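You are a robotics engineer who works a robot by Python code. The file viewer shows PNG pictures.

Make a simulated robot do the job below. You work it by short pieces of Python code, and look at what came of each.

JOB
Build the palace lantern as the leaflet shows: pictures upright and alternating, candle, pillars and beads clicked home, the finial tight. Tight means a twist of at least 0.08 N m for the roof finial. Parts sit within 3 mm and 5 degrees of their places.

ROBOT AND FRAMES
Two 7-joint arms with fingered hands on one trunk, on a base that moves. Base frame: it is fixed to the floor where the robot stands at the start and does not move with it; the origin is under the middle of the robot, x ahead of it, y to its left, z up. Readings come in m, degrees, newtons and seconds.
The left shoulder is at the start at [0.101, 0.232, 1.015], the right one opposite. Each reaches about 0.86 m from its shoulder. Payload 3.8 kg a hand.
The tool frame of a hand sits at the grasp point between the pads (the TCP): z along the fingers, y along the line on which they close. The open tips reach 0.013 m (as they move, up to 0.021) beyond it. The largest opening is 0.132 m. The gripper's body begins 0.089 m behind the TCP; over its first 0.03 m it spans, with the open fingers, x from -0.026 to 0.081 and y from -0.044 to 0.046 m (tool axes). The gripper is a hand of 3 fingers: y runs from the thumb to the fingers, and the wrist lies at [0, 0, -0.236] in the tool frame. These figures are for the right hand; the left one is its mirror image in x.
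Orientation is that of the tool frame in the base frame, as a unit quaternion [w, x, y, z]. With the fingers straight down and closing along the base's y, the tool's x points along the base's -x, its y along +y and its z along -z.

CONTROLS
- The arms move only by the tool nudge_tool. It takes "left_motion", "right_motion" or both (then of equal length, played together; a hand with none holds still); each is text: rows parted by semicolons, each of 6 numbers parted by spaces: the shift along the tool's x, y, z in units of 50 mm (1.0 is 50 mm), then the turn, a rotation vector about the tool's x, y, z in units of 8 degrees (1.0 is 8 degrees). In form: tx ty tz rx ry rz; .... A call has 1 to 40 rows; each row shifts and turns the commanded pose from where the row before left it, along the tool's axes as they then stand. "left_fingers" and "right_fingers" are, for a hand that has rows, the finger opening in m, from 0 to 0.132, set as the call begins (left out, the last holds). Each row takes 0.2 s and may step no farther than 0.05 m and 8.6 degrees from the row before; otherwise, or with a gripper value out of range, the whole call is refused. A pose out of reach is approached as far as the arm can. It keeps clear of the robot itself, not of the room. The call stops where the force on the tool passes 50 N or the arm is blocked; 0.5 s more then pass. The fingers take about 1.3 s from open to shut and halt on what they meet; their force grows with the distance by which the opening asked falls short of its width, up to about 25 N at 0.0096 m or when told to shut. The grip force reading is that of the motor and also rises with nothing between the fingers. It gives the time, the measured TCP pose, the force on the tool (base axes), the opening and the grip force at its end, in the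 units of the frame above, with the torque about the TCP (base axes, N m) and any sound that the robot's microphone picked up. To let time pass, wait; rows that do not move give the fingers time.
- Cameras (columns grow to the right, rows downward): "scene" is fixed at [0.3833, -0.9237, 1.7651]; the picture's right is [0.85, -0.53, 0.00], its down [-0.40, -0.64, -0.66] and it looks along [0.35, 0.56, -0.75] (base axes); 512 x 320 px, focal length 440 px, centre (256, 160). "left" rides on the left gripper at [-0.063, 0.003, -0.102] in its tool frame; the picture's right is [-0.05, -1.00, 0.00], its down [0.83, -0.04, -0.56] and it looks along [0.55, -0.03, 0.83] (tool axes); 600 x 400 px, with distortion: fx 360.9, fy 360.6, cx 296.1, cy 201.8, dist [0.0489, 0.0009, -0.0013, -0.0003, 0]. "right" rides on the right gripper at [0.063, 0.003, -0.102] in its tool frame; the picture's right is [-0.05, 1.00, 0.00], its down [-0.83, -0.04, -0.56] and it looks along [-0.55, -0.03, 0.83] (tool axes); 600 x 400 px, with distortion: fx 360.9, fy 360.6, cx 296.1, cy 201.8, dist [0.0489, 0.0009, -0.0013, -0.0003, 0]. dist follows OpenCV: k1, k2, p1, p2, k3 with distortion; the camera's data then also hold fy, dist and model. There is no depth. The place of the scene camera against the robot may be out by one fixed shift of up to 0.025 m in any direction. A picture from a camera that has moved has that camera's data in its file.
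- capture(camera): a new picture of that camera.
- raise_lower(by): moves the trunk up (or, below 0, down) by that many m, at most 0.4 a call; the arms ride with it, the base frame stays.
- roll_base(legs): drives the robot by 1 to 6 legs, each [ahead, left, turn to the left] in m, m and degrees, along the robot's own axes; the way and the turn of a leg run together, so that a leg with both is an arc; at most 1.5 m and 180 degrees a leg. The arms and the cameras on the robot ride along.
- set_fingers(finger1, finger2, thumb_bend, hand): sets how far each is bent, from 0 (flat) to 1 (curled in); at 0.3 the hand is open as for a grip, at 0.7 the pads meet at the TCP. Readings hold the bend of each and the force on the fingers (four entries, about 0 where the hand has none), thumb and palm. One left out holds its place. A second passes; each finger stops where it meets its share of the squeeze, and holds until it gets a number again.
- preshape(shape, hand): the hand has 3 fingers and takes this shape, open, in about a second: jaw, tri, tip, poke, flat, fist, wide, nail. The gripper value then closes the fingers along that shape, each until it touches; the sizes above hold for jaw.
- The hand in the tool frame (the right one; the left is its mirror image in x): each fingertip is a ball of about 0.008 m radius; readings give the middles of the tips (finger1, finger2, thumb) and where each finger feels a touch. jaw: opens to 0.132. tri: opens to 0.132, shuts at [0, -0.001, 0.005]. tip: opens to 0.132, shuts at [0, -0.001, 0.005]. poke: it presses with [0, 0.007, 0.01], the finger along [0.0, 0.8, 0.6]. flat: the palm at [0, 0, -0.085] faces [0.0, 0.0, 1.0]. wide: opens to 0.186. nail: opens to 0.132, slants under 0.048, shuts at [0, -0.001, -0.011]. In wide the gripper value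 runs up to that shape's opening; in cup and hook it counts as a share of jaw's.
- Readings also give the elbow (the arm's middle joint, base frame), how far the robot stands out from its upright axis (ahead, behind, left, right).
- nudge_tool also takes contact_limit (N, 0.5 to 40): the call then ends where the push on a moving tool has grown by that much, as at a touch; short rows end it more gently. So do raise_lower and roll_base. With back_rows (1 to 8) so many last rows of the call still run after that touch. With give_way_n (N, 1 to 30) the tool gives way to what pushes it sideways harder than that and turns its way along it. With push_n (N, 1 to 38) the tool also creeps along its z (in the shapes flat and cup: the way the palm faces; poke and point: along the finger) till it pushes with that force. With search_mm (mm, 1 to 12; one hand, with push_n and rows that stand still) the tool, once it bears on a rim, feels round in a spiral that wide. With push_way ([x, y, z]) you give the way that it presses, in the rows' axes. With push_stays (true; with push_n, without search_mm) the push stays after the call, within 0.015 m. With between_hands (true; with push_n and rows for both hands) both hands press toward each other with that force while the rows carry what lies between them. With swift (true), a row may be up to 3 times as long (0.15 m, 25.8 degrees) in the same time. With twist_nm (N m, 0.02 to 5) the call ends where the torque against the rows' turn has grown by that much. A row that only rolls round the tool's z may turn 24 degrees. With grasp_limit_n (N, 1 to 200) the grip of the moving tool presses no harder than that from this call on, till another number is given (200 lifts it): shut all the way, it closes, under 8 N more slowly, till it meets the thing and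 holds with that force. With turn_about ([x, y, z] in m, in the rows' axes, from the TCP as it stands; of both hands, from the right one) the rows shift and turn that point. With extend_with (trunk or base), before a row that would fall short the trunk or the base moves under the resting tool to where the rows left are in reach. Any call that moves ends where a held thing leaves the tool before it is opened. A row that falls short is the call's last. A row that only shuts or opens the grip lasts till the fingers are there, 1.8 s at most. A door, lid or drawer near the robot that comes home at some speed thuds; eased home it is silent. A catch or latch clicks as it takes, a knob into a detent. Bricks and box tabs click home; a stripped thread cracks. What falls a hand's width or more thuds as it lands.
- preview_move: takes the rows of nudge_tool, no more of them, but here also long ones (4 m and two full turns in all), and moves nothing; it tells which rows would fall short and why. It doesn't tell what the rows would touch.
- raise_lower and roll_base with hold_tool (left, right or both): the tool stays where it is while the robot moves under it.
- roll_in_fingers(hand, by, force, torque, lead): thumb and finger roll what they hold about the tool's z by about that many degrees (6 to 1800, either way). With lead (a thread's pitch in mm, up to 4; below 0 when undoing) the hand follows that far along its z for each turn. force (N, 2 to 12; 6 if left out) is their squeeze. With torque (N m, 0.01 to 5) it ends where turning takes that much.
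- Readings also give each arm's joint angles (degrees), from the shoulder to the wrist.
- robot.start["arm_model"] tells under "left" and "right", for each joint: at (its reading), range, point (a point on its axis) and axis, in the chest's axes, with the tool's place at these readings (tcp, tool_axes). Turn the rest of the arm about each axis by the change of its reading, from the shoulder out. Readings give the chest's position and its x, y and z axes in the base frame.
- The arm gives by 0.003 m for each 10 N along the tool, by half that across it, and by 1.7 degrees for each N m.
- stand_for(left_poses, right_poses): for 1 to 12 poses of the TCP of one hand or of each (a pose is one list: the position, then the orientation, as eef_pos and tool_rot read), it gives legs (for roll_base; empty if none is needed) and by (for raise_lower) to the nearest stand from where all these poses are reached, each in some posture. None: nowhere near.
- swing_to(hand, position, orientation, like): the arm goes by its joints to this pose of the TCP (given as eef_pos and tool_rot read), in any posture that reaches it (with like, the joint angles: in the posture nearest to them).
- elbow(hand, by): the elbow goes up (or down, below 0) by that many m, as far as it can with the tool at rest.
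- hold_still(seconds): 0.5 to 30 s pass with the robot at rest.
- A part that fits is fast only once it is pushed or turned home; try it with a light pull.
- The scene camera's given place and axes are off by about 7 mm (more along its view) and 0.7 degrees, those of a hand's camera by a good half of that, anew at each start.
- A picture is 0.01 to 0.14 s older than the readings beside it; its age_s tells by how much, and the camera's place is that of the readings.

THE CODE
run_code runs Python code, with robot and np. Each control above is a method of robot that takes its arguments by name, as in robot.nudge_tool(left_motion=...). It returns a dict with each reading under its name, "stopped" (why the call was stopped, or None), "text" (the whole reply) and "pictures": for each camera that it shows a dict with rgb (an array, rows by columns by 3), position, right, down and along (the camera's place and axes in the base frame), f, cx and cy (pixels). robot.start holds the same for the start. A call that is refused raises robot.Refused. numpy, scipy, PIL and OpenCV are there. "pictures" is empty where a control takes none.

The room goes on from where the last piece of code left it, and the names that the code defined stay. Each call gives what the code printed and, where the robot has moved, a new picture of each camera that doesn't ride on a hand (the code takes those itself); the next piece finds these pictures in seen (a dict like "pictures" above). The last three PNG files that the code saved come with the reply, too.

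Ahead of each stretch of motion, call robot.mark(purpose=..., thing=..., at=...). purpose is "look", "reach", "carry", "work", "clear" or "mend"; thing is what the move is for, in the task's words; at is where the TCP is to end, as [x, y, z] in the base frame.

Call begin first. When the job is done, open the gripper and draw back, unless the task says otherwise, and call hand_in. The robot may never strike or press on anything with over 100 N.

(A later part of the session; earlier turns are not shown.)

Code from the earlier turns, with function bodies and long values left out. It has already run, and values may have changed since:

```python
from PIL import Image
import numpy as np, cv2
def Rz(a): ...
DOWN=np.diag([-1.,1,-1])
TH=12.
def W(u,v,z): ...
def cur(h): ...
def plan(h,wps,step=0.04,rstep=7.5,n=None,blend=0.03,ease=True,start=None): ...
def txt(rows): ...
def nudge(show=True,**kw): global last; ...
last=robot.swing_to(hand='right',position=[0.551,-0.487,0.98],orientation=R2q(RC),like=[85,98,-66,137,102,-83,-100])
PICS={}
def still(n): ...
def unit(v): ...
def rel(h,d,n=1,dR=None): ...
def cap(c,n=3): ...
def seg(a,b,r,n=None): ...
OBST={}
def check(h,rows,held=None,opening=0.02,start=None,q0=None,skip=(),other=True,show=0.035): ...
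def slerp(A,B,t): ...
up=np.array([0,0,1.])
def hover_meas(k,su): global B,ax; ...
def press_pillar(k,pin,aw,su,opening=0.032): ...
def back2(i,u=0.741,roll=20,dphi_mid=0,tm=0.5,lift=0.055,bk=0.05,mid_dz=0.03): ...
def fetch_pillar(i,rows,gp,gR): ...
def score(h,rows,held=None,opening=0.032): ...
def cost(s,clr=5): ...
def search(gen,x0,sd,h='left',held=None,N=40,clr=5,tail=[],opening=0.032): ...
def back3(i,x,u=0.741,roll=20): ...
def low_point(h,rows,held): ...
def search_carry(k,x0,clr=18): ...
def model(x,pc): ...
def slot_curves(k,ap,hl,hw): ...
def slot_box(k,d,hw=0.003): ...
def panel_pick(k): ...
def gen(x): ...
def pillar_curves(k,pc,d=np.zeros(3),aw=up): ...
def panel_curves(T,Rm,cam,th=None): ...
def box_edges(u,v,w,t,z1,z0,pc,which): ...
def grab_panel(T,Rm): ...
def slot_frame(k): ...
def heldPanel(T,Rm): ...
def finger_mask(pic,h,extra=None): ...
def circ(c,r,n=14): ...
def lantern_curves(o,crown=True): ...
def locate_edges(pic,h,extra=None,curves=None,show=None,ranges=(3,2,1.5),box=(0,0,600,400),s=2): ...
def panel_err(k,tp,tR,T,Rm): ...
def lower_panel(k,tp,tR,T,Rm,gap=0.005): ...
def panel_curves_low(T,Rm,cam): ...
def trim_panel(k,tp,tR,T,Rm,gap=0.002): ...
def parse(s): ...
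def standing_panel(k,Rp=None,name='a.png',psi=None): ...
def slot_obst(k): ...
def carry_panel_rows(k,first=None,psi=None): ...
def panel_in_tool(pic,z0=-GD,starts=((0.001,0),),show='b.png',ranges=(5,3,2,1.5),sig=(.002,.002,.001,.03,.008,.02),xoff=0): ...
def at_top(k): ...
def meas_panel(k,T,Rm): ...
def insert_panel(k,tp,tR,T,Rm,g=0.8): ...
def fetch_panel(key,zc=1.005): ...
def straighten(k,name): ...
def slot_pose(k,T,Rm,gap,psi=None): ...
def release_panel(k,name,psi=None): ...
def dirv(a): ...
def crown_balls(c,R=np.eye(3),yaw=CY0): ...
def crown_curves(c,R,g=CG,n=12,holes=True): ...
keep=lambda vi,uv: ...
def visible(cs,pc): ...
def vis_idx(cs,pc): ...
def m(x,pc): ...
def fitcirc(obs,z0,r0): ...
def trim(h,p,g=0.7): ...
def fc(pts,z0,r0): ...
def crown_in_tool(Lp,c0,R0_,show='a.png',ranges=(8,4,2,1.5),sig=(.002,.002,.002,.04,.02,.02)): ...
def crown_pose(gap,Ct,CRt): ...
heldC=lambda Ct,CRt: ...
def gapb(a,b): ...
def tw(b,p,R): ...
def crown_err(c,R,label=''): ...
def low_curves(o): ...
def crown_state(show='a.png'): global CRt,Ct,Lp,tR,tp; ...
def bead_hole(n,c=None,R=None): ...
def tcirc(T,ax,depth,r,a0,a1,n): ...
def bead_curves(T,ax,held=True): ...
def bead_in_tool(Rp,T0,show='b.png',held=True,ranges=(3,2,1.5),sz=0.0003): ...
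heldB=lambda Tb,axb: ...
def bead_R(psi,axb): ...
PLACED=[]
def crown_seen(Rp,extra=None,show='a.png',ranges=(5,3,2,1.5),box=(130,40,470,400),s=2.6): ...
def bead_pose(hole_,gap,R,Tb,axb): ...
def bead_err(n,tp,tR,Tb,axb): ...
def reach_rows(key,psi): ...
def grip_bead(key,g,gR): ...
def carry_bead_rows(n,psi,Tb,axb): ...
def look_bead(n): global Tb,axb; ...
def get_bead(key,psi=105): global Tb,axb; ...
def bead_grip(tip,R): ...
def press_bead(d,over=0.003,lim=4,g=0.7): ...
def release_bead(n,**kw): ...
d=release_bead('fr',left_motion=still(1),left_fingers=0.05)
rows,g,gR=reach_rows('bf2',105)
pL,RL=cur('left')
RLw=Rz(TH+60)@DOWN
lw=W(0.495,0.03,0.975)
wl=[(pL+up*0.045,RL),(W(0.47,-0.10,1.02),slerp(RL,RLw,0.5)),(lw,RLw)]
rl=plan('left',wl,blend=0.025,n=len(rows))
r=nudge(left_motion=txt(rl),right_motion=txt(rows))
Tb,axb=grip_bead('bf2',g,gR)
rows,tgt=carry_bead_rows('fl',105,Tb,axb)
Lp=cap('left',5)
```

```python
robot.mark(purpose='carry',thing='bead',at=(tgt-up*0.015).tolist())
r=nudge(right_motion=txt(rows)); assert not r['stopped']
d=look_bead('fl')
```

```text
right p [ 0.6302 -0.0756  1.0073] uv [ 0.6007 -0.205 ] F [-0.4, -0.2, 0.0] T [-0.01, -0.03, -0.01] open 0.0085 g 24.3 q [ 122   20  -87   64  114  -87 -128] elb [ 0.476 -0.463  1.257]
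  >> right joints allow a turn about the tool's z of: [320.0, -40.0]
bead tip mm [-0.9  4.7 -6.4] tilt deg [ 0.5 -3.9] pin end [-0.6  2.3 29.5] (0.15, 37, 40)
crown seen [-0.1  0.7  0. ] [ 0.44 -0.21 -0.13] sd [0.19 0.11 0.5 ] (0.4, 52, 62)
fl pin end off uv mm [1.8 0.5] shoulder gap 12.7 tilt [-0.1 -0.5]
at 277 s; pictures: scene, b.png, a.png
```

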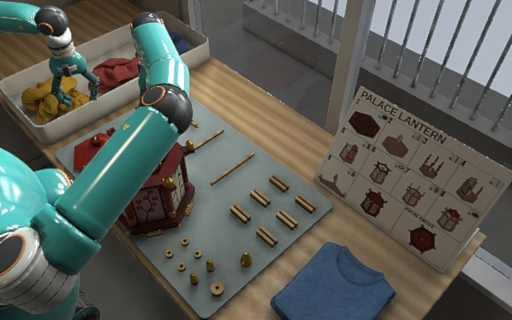

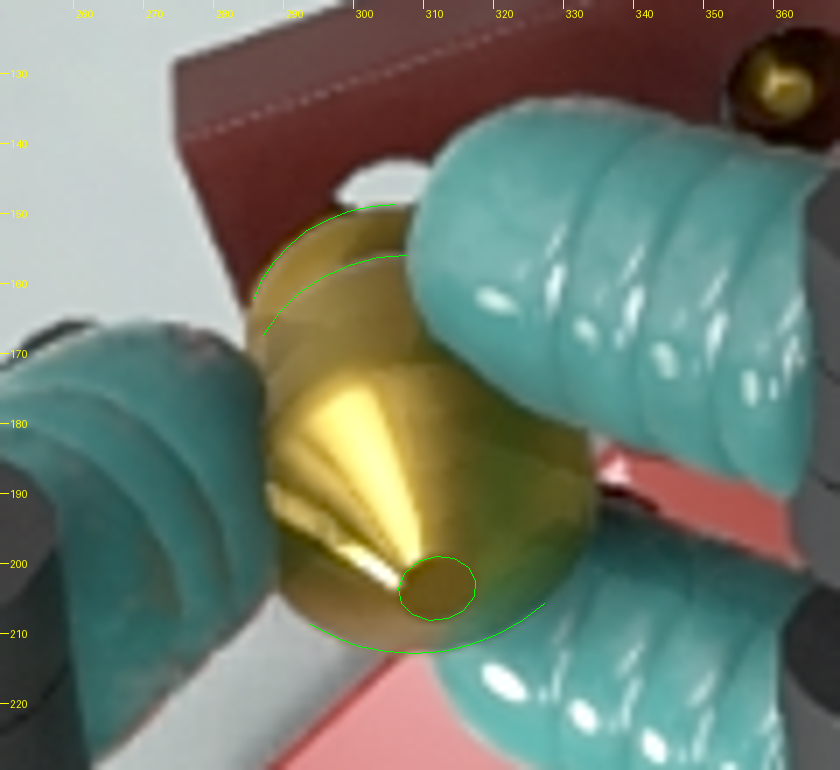

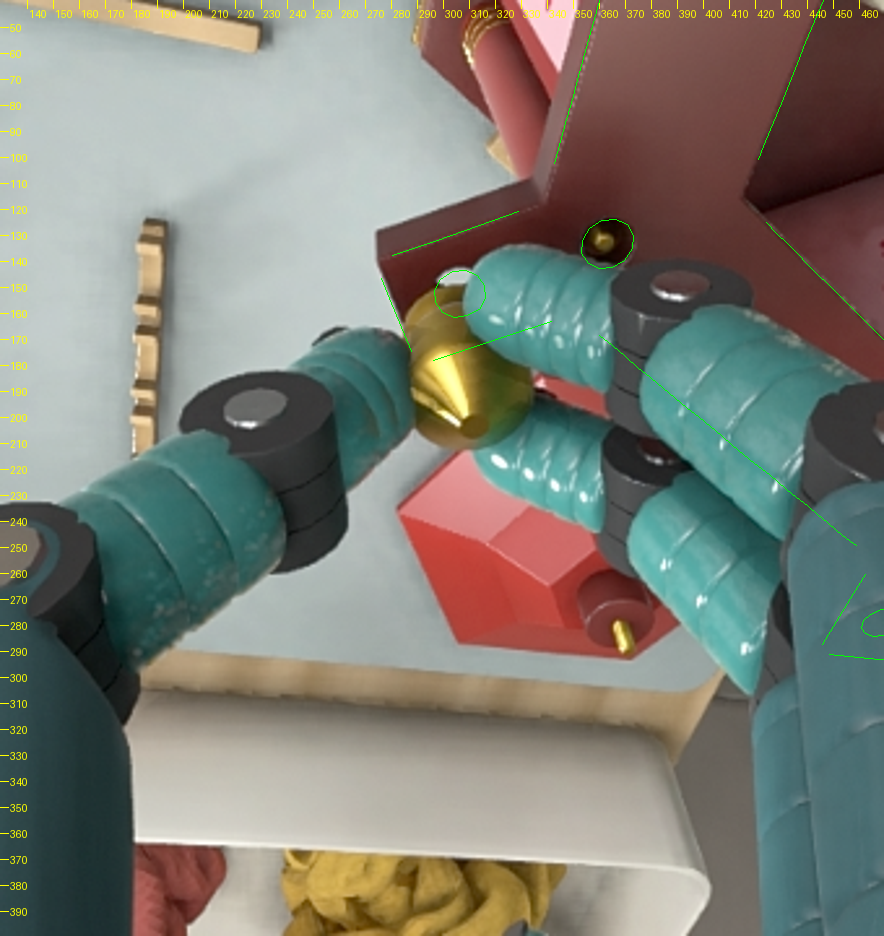

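```python
PICS['R42']=cap('right',4)
def press_bead(d,over=0.003,lim=4,g=0.7):
    robot.mark(purpose='work',thing='bead',at=(cur('right')[0]-d).tolist())
    a=max(d[2]-0.012,0.0005)
    rows=rel('right',[-d[0]*g,-d[1]*g,-a],1)+rel('right',[0,0,-(d[2]-a-0.003)],4)+rel('right',[0,0,-0.003-over],6)
    return nudge(right_motion=txt(rows),contact_limit=lim)
r=press_bead(d,g=0.75)
d=look_bead('fl')
```

```text
right p [ 0.6279 -0.0771  0.9937] uv [ 0.5981 -0.206 ] F [0.7, 1.4, 1.9] T [0.01, 0.0, -0.01] open 0.0086 g 25.1 q [ 120   21  -88   66  112  -86 -127] elb [ 0.476 -0.472  1.252]
  >> right joints allow a turn about the tool's z of: [320.0, -40.0]
bead tip mm [-0.8  4.5 -6.6] tilt deg [ 0.1 -3.9] pin end [-0.8  2.1 29.3] (0.13, 38, 40)
crown seen [-0.1  1.2  0. ] [ 0.83 -0.55 -0.05] sd [0.17 0.08 0.5 ] (0.2, 39, 43)
fl pin end off uv mm [ 0.1 -0.1] shoulder gap -0.7 tilt [-0.2 -0.5]
at 279 s; pictures: scene, b.png, a.png
```

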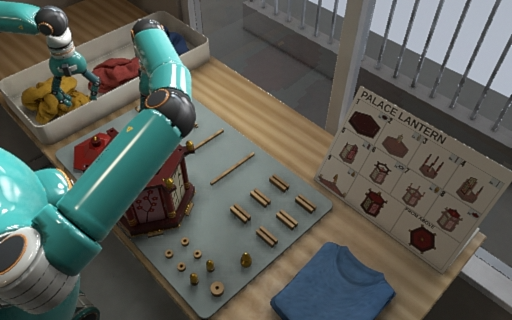

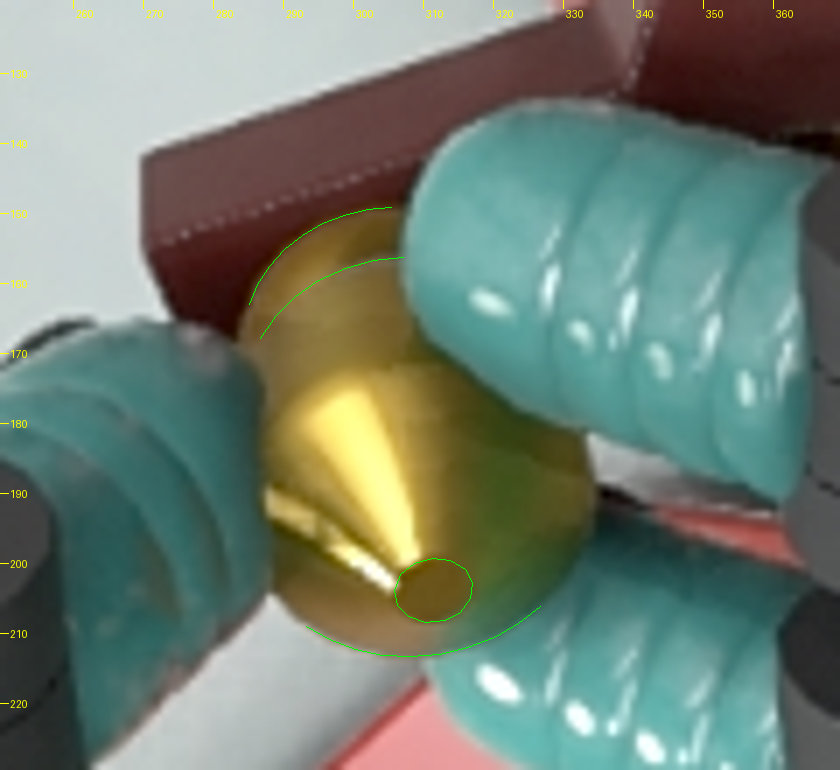

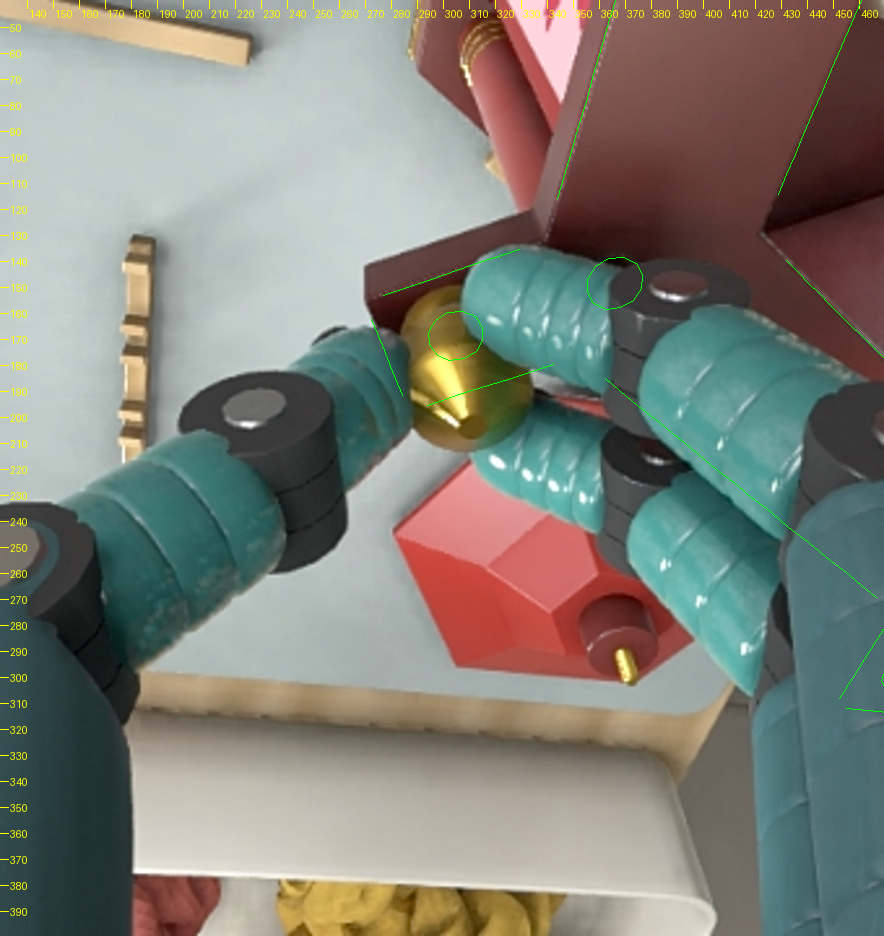

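```python
r=nudge(right_motion=txt(rel('right',[0,0,-0.003],5)),contact_limit=3.5)
d=look_bead('fl')
```

```text
STOPPED stopped in row 4 (right hand): the force on the tool changed by as much as was asked; the commanded pose now lies on the row's line, as far along as the tool got
right p [ 0.628  -0.0781  0.9936] uv [ 0.598 -0.207] F [2.7, 2.3, 1.3] T [0.0, -0.02, -0.03] open 0.0086 g 25.0 q [ 120   21  -88   66  112  -86 -127] elb [ 0.477 -0.471  1.251]
  >> right joints allow a turn about the tool's z of: [320.0, -40.0] | heard: snap | stopped in row 4 (right hand): the force on the tool changed by as much as was asked; the commanded pose now lies on the row's line, as far along as the tool got
bead tip mm [-1.   4.3 -6.6] tilt deg [ 0.6 -4.3] pin end [-0.7  1.6 29.3] (0.14, 38, 40)
crown seen [0.8 2.  0. ] [ 0.4  -0.65 -0.15] sd [0.16 0.08 0.5 ] (0.18, 40, 44)
fl pin end off uv mm [0.9 0. ] shoulder gap -0.9 tilt [ 0.7 -0.8]
at 280 s; pictures: scene, b.png, a.png
```

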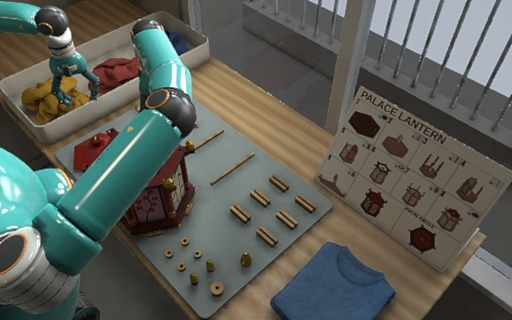

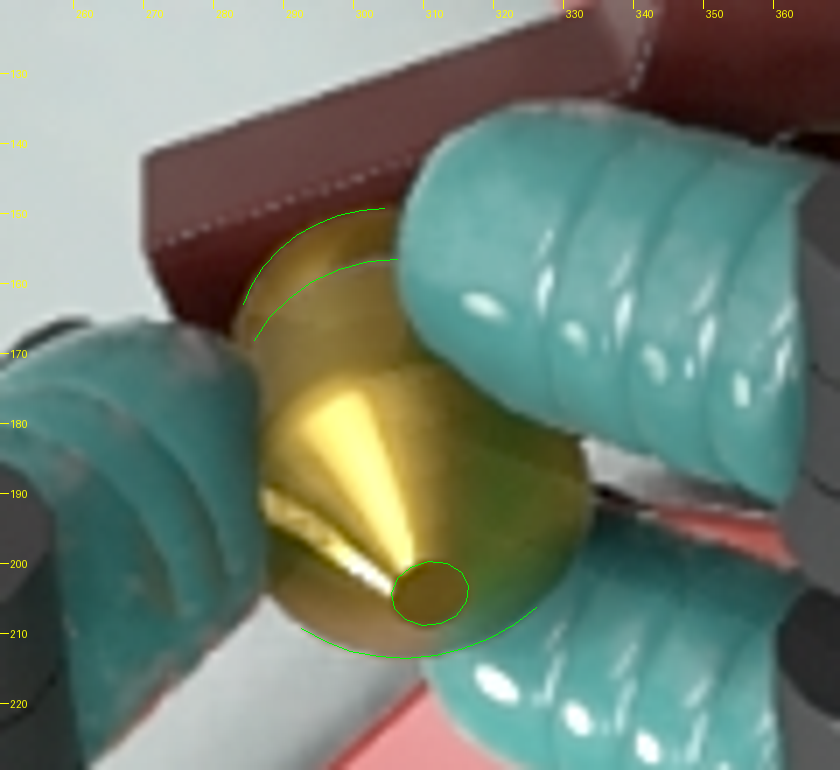

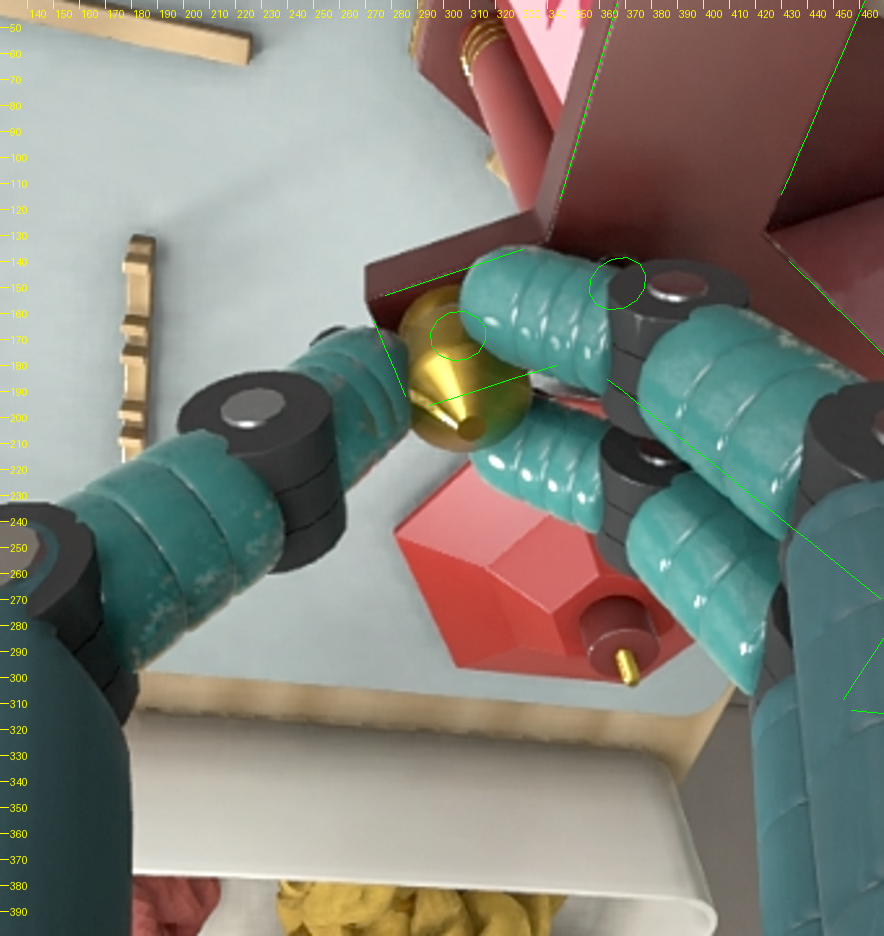

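```python
d=release_bead('fl')
get_bead('bn3')
rows,tgt=carry_bead_rows('l',105,Tb,axb)
```

```text
release: [] 0.0281
bead tip mm [-2.   3.3 -6.9] tilt deg [ 1.1 -3.9] pin end [-1.3  0.8 29. ] (0.13, 46, 48)
crown seen [0.4 1.1 0. ] [ 0.74 -0.41  0.26] sd [0.18 0.18 0.5 ] (0.26, 29, 35)
fl pin end off uv mm [ 0.1 -0.2] shoulder gap -1.4 tilt [ 0.  -1.2]
17 rows; clear mm: {'hand-Pfl': (12, 1), 'hand-bn3': (4, 17), 'hand-bf3': (7, 17), 'hand-crown': (9, 1), 'hand-Br': (19, 6), 'hand-Bfl': (5, 1), 'hand-table': (14, 17)} | q [  91.   80.  -99.  138.   72.  -64. -114.] elb [ 0.356 -0.795  1.195] ikerr 0.0
right p [ 0.5289 -0.4393  0.8225] uv [ 0.426  -0.5397] F [0.3, -0.1, 0.3] T [0.0, -0.03, 0.03] open 0.0274 g 0.1 q [  92   81 -100  138   73  -64 -114] elb [ 0.357 -0.794  1.194]
  >> right joints allow a turn about the tool's z of: [290.0, -60.0]
bead tip mm [-2.4  4.  -6.3] tilt deg [ 0.4 -0.5] pin end [-2.1  3.7 29.7] (0.17, 47, 48)
trimmed [-0.9  2.6 -6.8]
0.0092 [11.5, 12.2, 0.1, 0.0, 22.3, 0.0]
bead tip mm [-1.4  4.5 -7.4] tilt deg [ 1.5 -4.5] pin end [-0.5  1.6 28.5] (0.15, 37, 40)
18 rows; clear mm: {'hand-bf3': (17, 1), 'hand-crown': (15, 18), 'held-Pl': (16, 18), 'held-crown': (-2, 18), 'held-table': (5, 1)} | q [ 128.   17.  -86.   78.  118.  -81. -110.] elb [ 0.462 -0.438  1.278] ikerr 0.0
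every row is in reach
at 288 s; pictures: scene, c.png, a.png, b.png
```

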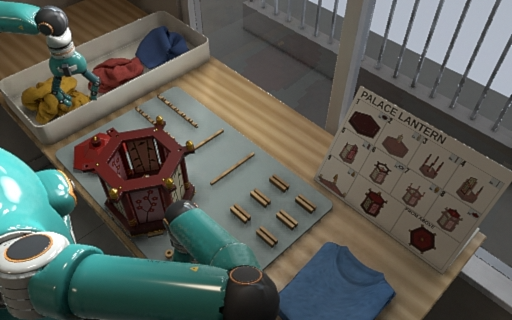

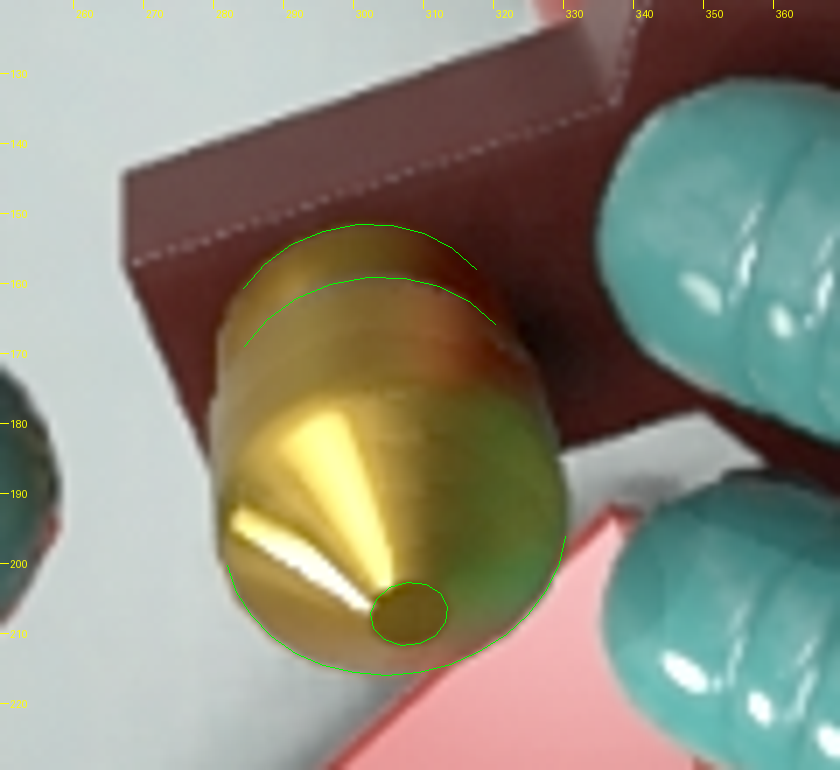

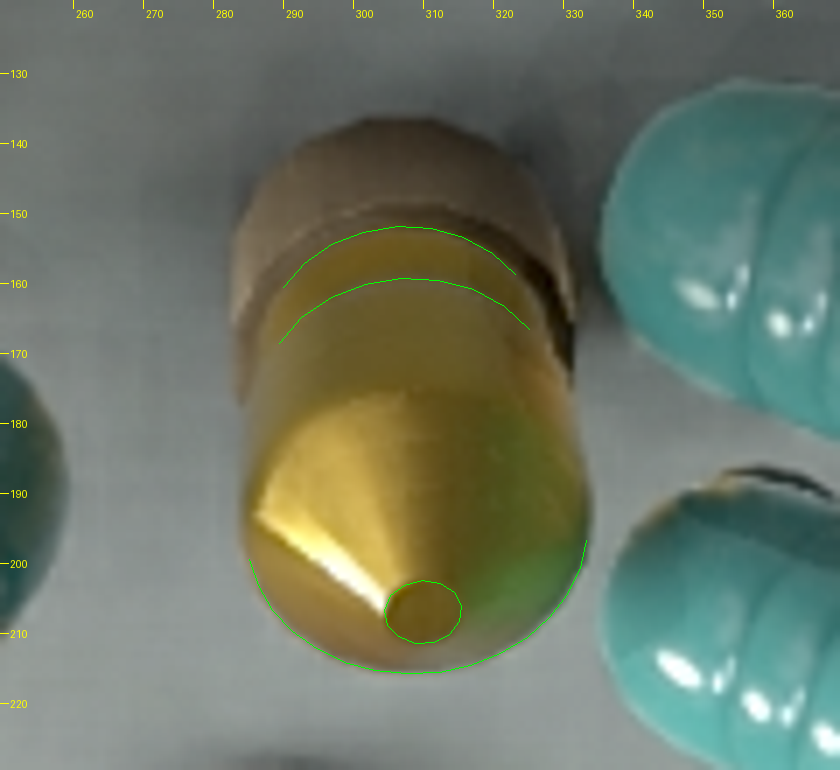

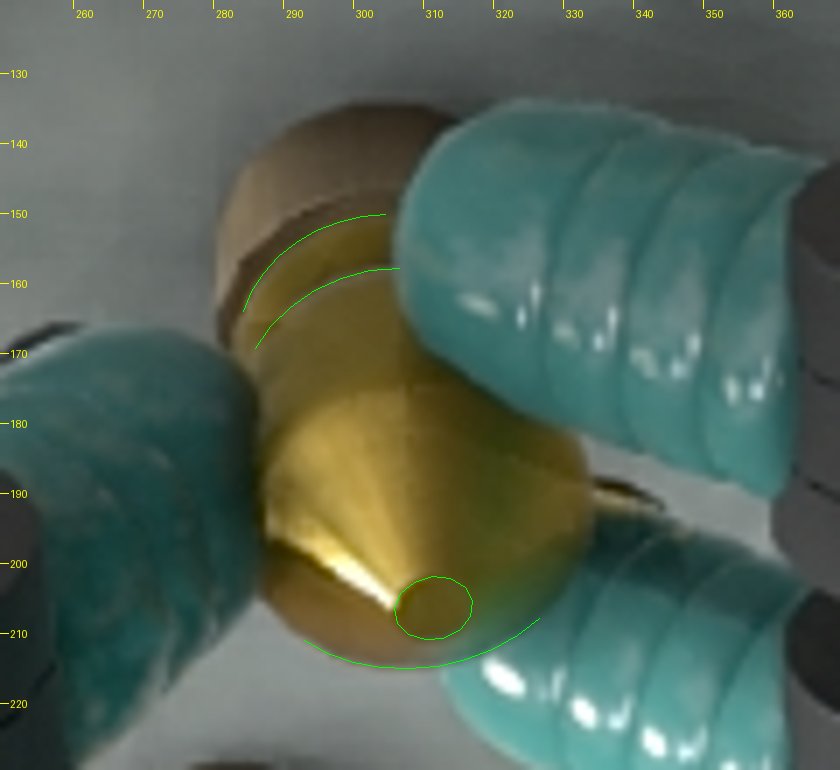

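```python
robot.mark(purpose='carry',thing='bead',at=(tgt-up*0.015).tolist())
r=nudge(right_motion=txt(rows)); assert not r['stopped']
d=look_bead('l'); PICS['R43']=cap('right',4)
Lp=cap('left',4); Image.fromarray(Lp['rgb']).resize((900,600),Image.BICUBIC).save('c.png')
```

```text
right p [ 0.51   -0.0359  1.0076] uv [ 0.4914 -0.1412] F [0.0, -0.1, 0.4] T [0.0, 0.01, -0.01] open 0.0089 g 25.0 q [ 126   16  -85   77  116  -82 -110] elb [ 0.46  -0.434  1.278]
  >> right joints allow a turn about the tool's z of: [300.0, -60.0]
bead tip mm [-1.2  4.2 -7.5] tilt deg [ 1.1 -5.1] pin end [-0.6  1.  28.3] (0.11, 38, 40)
crown seen [1.1 0.2 0. ] [ 0.31 -0.11  0.07] sd [0.06 0.09 0.5 ] (0.17, 58, 67)
l pin end off uv mm [0.8 3.7] shoulder gap 14.2 tilt [0.3 0.4]
at 292 s; pictures: scene, b.png, a.png, c.png
```

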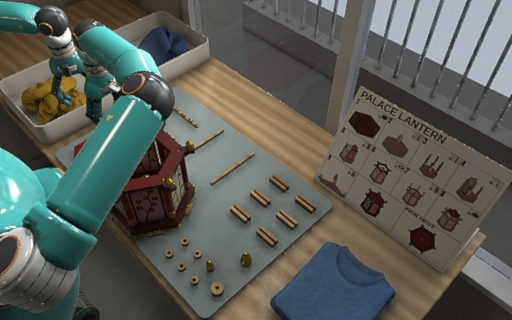

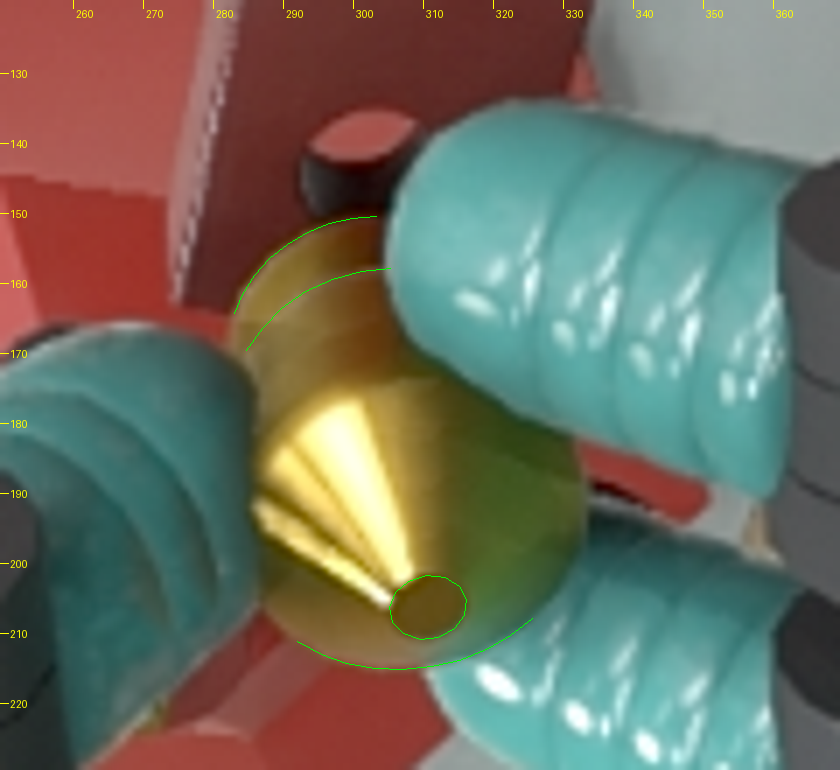

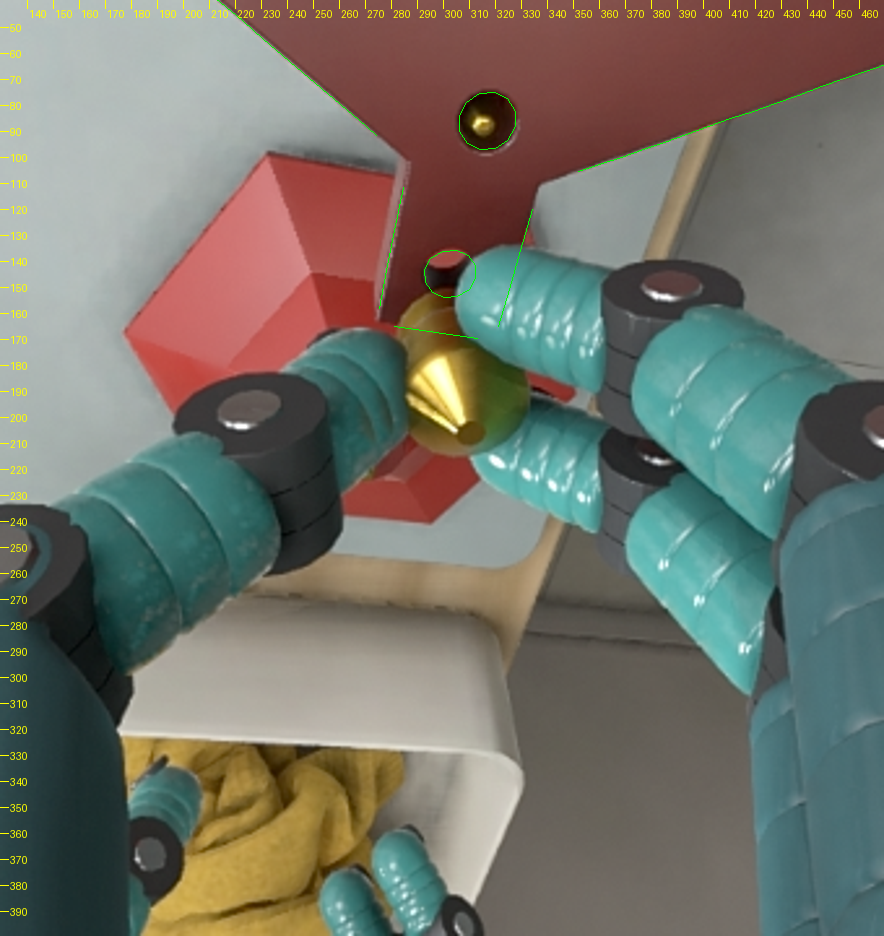

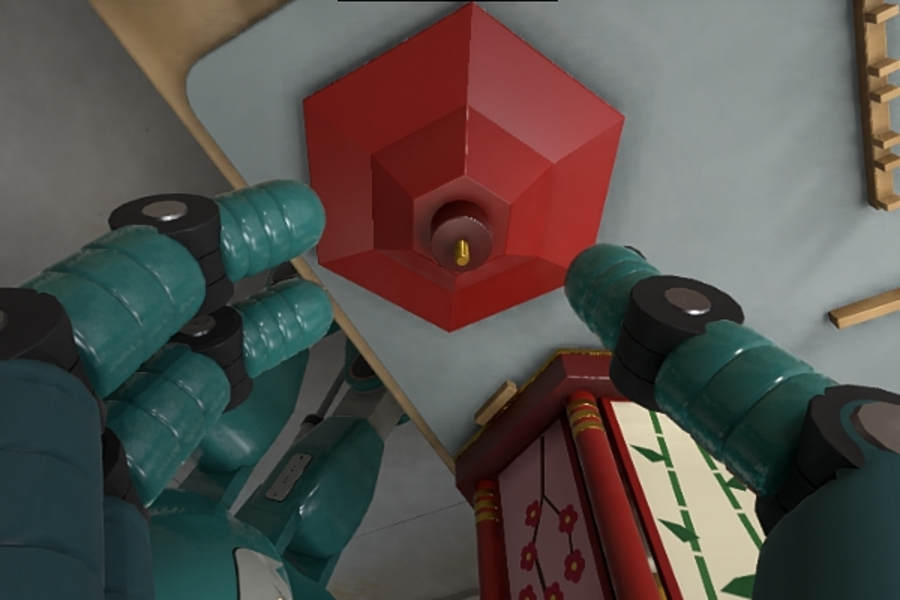

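```python
r=nudge(right_motion=txt(rel('right',[-d[0]*0.8,-d[1]*0.8,-(d[2]-0.0122)],1)))
d=look_bead('l')
```

```text
right p [ 0.5103 -0.0396  1.0058] uv [ 0.4909 -0.1448] F [0.7, -0.5, 0.3] T [-0.01, -0.04, 0.0] open 0.0089 g 25.0 q [ 125   16  -86   79  116  -81 -110] elb [ 0.462 -0.438  1.274]
  >> right joints allow a turn about the tool's z of: [300.0, -60.0]
bead tip mm [-1.1  4.2 -7.6] tilt deg [ 1.1 -5. ] pin end [-0.4  1.1 28.2] (0.13, 37, 40)
crown seen [0.6 0.4 0.1] [0.28 0.04 0.12] sd [0.07 0.08 0.5 ] (0.2, 68, 74)
l pin end off uv mm [ 0.6 -0.4] shoulder gap 12.5 tilt [0.2 0.6]
at 292 s; pictures: scene, b.png, a.png
```

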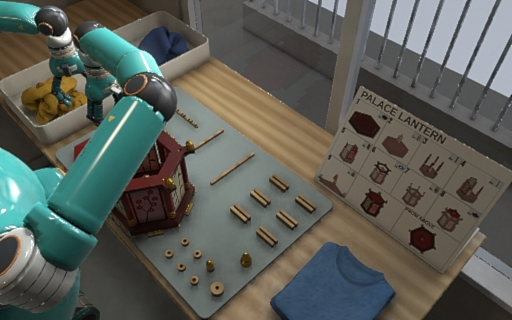

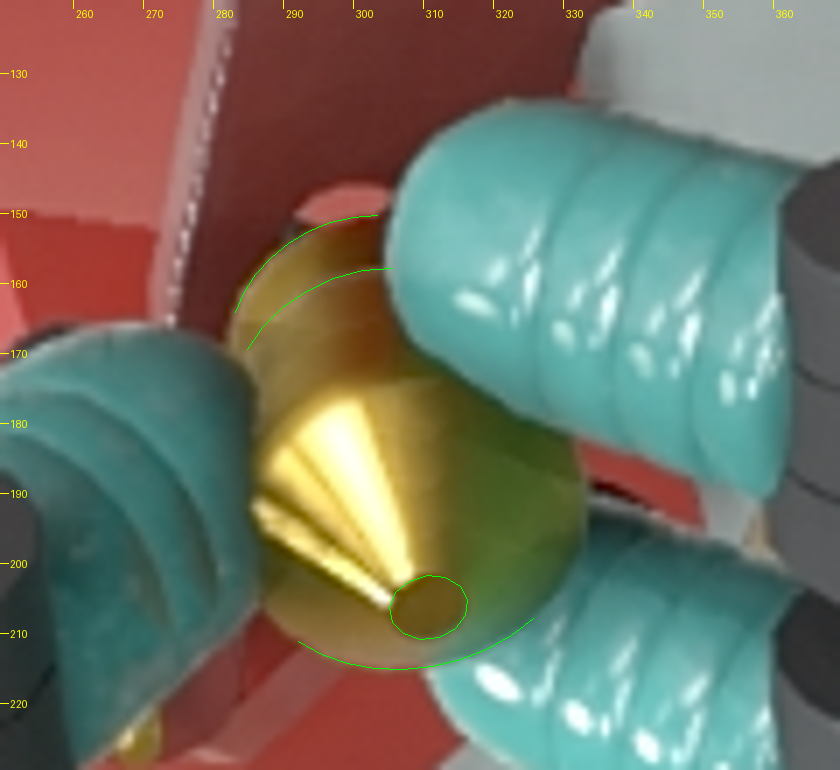

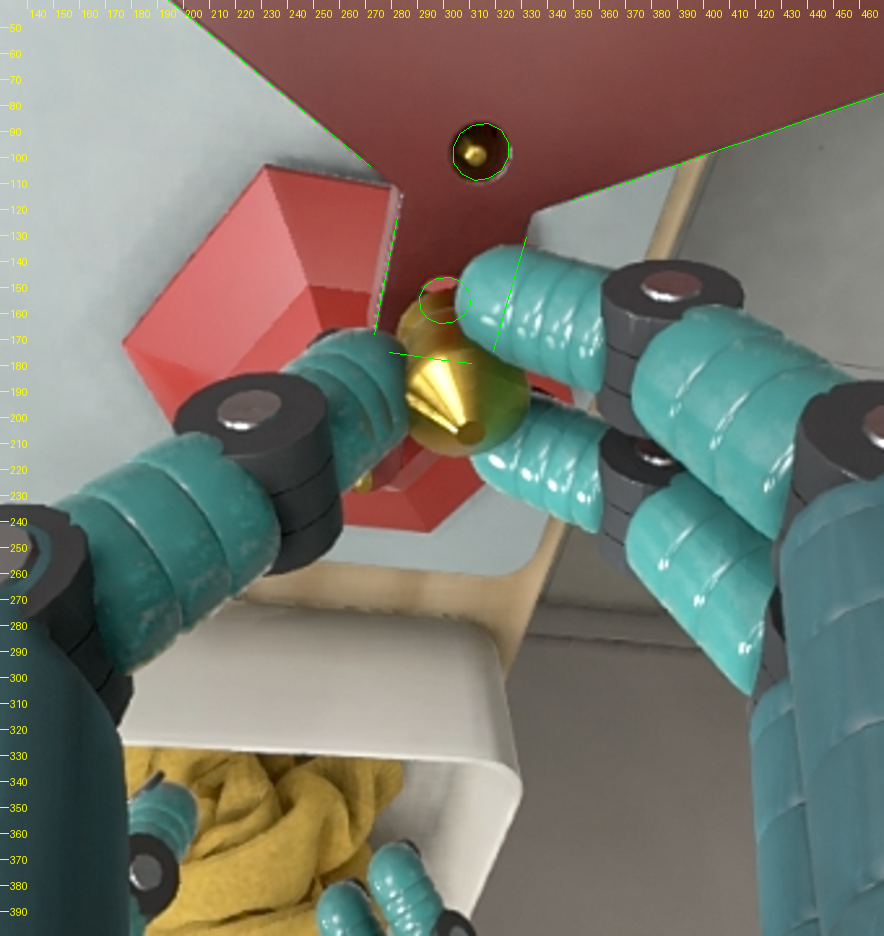

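```python
def press_bead(d,over=0.005,lim=4.5,g=0.7):
    robot.mark(purpose='work',thing='bead',at=(cur('right')[0]-d).tolist())
    a=max(d[2]-0.012,0.0005)
    rows=rel('right',[-d[0]*g,-d[1]*g,-a],1)+rel('right',[0,0,-(d[2]-a-0.002)],4)+rel('right',[0,0,-0.002-over],8)
    return nudge(right_motion=txt(rows),contact_limit=lim)
r=press_bead(d,g=0.6)
d=look_bead('l')
```

```text
STOPPED stopped in row 12 (right hand): the force on the tool changed by as much as was asked; the commanded pose now lies on the row's line, as far along as the tool got
right p [ 0.509  -0.0391  0.9936] uv [ 0.4897 -0.1441] F [0.5, 0.8, 0.6] T [0.02, -0.04, 0.0] open 0.0088 g 25.0 q [ 124   16  -86   79  115  -81 -110] elb [ 0.466 -0.44   1.269]
  >> right joints allow a turn about the tool's z of: [300.0, -60.0] | heard: snap | stopped in row 12 (right hand): the force on the tool changed by as much as was asked; the commanded pose now lies on the row's line, as far along as the tool got
bead tip mm [-1.2  4.1 -7.7] tilt deg [ 1.4 -5.5] pin end [-0.4  0.6 28.1] (0.13, 35, 40)
crown seen [0.2 0.9 0.1] [ 0.55 -0.06  0.11] sd [0.1  0.16 0.5 ] (0.25, 67, 69)
l pin end off uv mm [ 0.4 -0.2] shoulder gap 0.3 tilt [ 0.3 -0.2]
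at 295 s; pictures: scene, b.png, a.png
```

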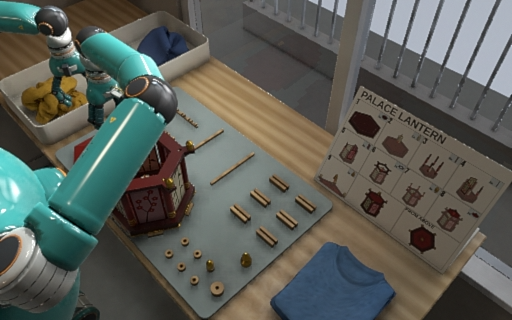

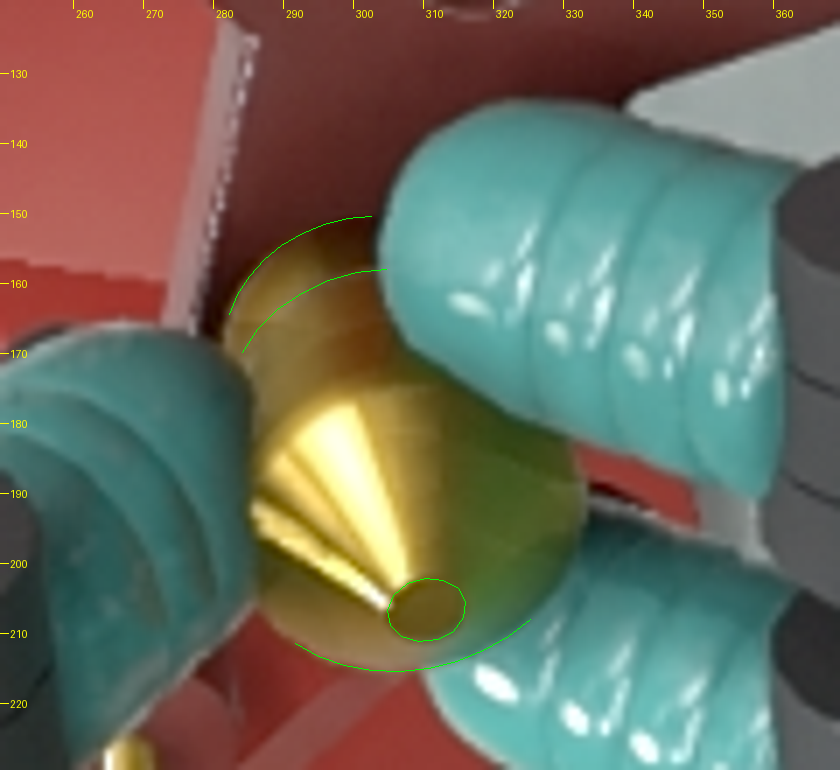

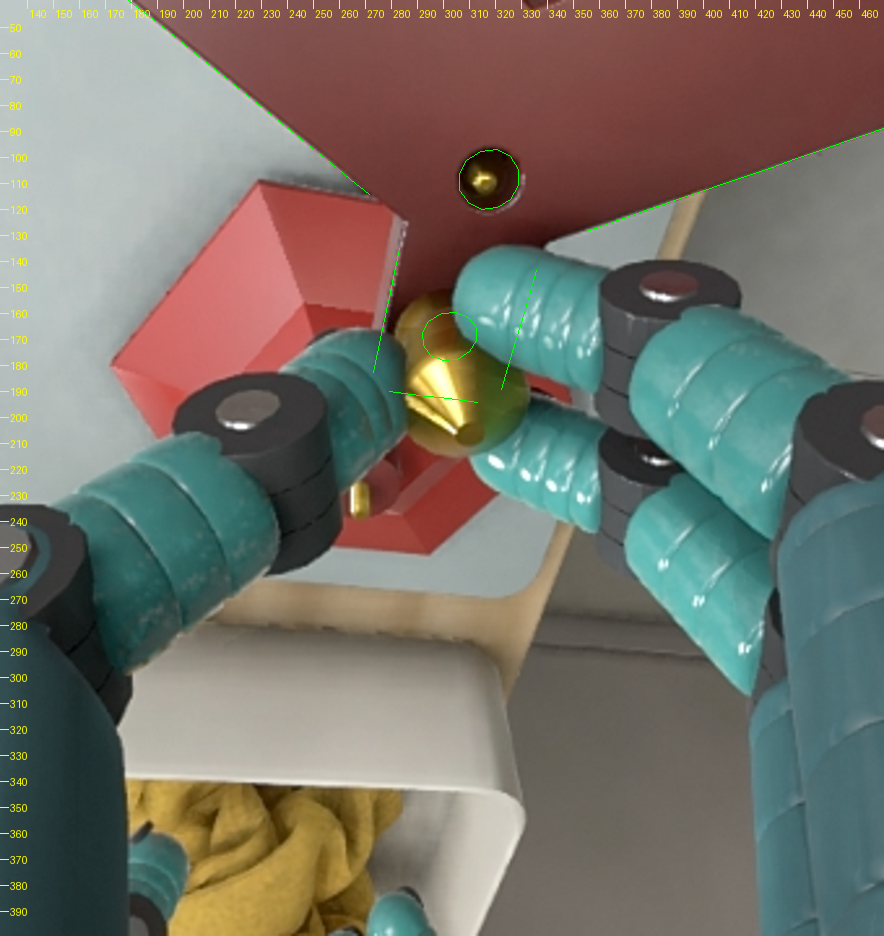

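```python
d=release_bead('l')
get_bead('bf3')
rows,tgt=carry_bead_rows('nl',105,Tb,axb)
```

```text
release: [] 0.0294
bead tip mm [-1.7  3.1 -8.2] tilt deg [ 1.9 -5. ] pin end [-0.5 -0.1 27.7] (0.14, 47, 48)
crown seen [1.1 1.  0.1] [ 1.79 -0.01  0.54] sd [0.11 0.15 0.5 ] (0.25, 62, 68)
l pin end off uv mm [-0.3 -0.2] shoulder gap -0.6 tilt [-1.3 -0.9]
18 rows; clear mm: {'hand-Pl': (17, 1), 'hand-bf3': (4, 18), 'hand-crown': (12, 1), 'hand-Bl': (4, 1), 'hand-table': (14, 18)} | q [  93.   77.  -99.  128.   79.  -63. -122.] elb [ 0.372 -0.781  1.199] ikerr 0.0
right p [ 0.577  -0.4247  0.8197] uv [ 0.4761 -0.5354] F [0.0, -0.6, -0.5] T [0.01, 0.01, 0.0] open 0.0295 g 0.2 q [  93   77  -98  128   79  -63 -122] elb [ 0.376 -0.782  1.191]
  >> right joints allow a turn about the tool's z of: [290.0, -50.0]
bead tip mm [ 0.8  5.5 -9. ] tilt deg [ 0.5 -0.4] pin end [ 1.1  5.2 27. ] (0.15, 47, 48)
trimmed [-1.5  4.7 -7.9]
0.0113 [7.5, 7.3, 0.1, 0.1, 13.7, 0.0]
bead tip mm [ 0.4  2.6 -8. ] tilt deg [0.1 1.7] pin end [ 0.4  3.6 28. ] (0.27, 37, 40)
17 rows; clear mm: {'hand-crown': (16, 17), 'held-Pnl': (16, 17), 'held-crown': (-2, 17), 'held-table': (4, 1)} | q [132.  26. -84. 114. 111. -73. -83.] elb [ 0.454 -0.485  1.321] ikerr 0.0
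every row is in reach
at 302 s; pictures: scene, c.png, a.png, b.png
```

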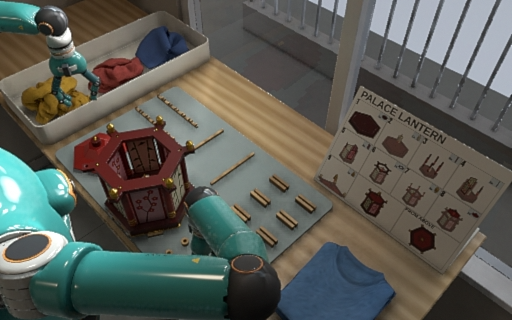

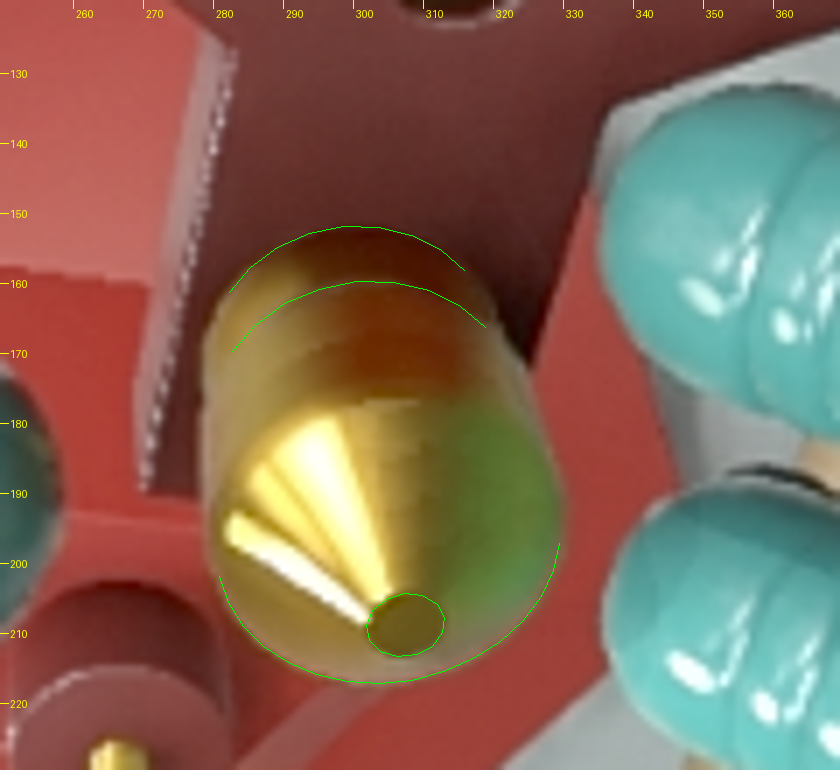

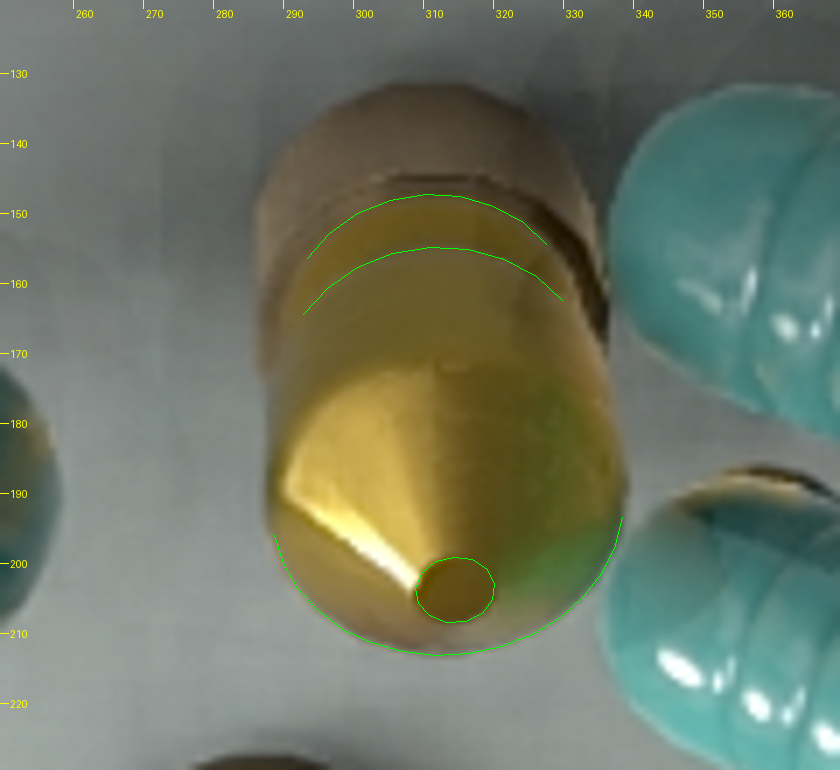

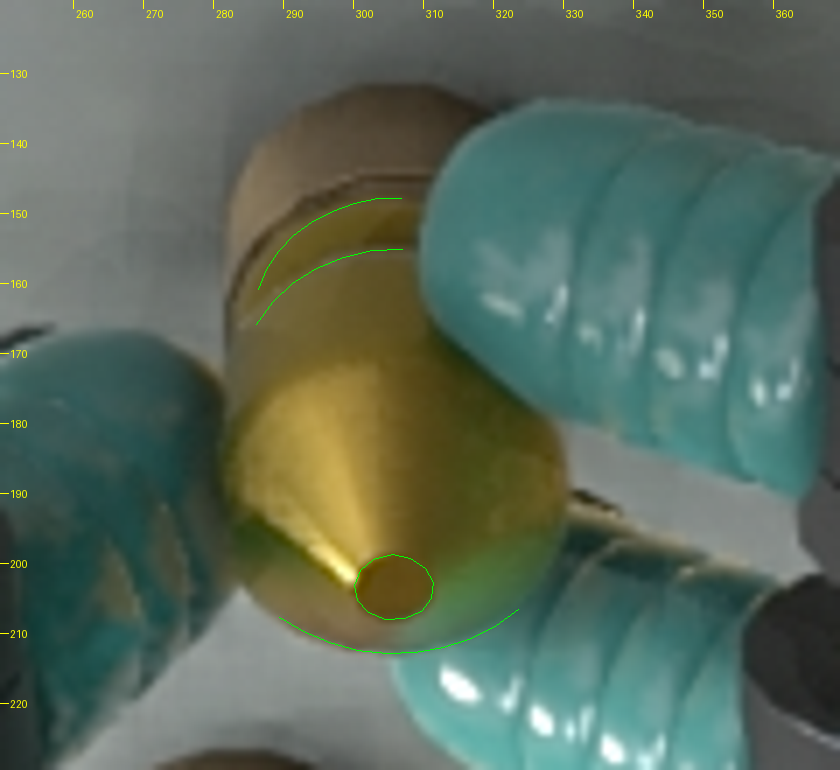

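```python
Tb=np.array([0.0002,0.003,-0.008]); axb=unit(np.array([0.005,-0.03,1]))
rows,tgt=carry_bead_rows('nl',105,Tb,axb)
robot.mark(purpose='carry',thing='bead',at=(tgt-up*0.015).tolist())
r=nudge(right_motion=still(1)+'; '+txt(rows)); assert not r['stopped']
d=look_bead('nl')
```

```text
17 rows; clear mm: {'hand-crown': (16, 17), 'held-Pnl': (16, 17), 'held-crown': (-2, 17), 'held-table': (4, 1)} | q [131.  26. -84. 112. 114. -73. -86.] elb [ 0.457 -0.486  1.316] ikerr 0.0
every row is in reach
right p [ 0.4138 -0.1196  1.0069] uv [ 0.3799 -0.203 ] F [0.1, 0.4, -0.2] T [0.02, 0.01, 0.01] open 0.0105 g 24.8 q [131  26 -84 112 114 -73 -86] elb [ 0.456 -0.484  1.315]
  >> right joints allow a turn about the tool's z of: [290.0, -90.0]
bead tip mm [ 0.2  3.  -8. ] tilt deg [ 1. -2.] pin end [ 0.9  1.7 28. ] (0.19, 38, 40)
crown seen [-0.4 -0.1  0. ] [0.07 0.04 0.02] sd [0.07 0.07 0.5 ] (0.26, 95, 100)
nl pin end off uv mm [-1.2  1.1] shoulder gap 13.7 tilt [ 0.5 -0.8]
at 306 s; pictures: scene, b.png, a.png
```

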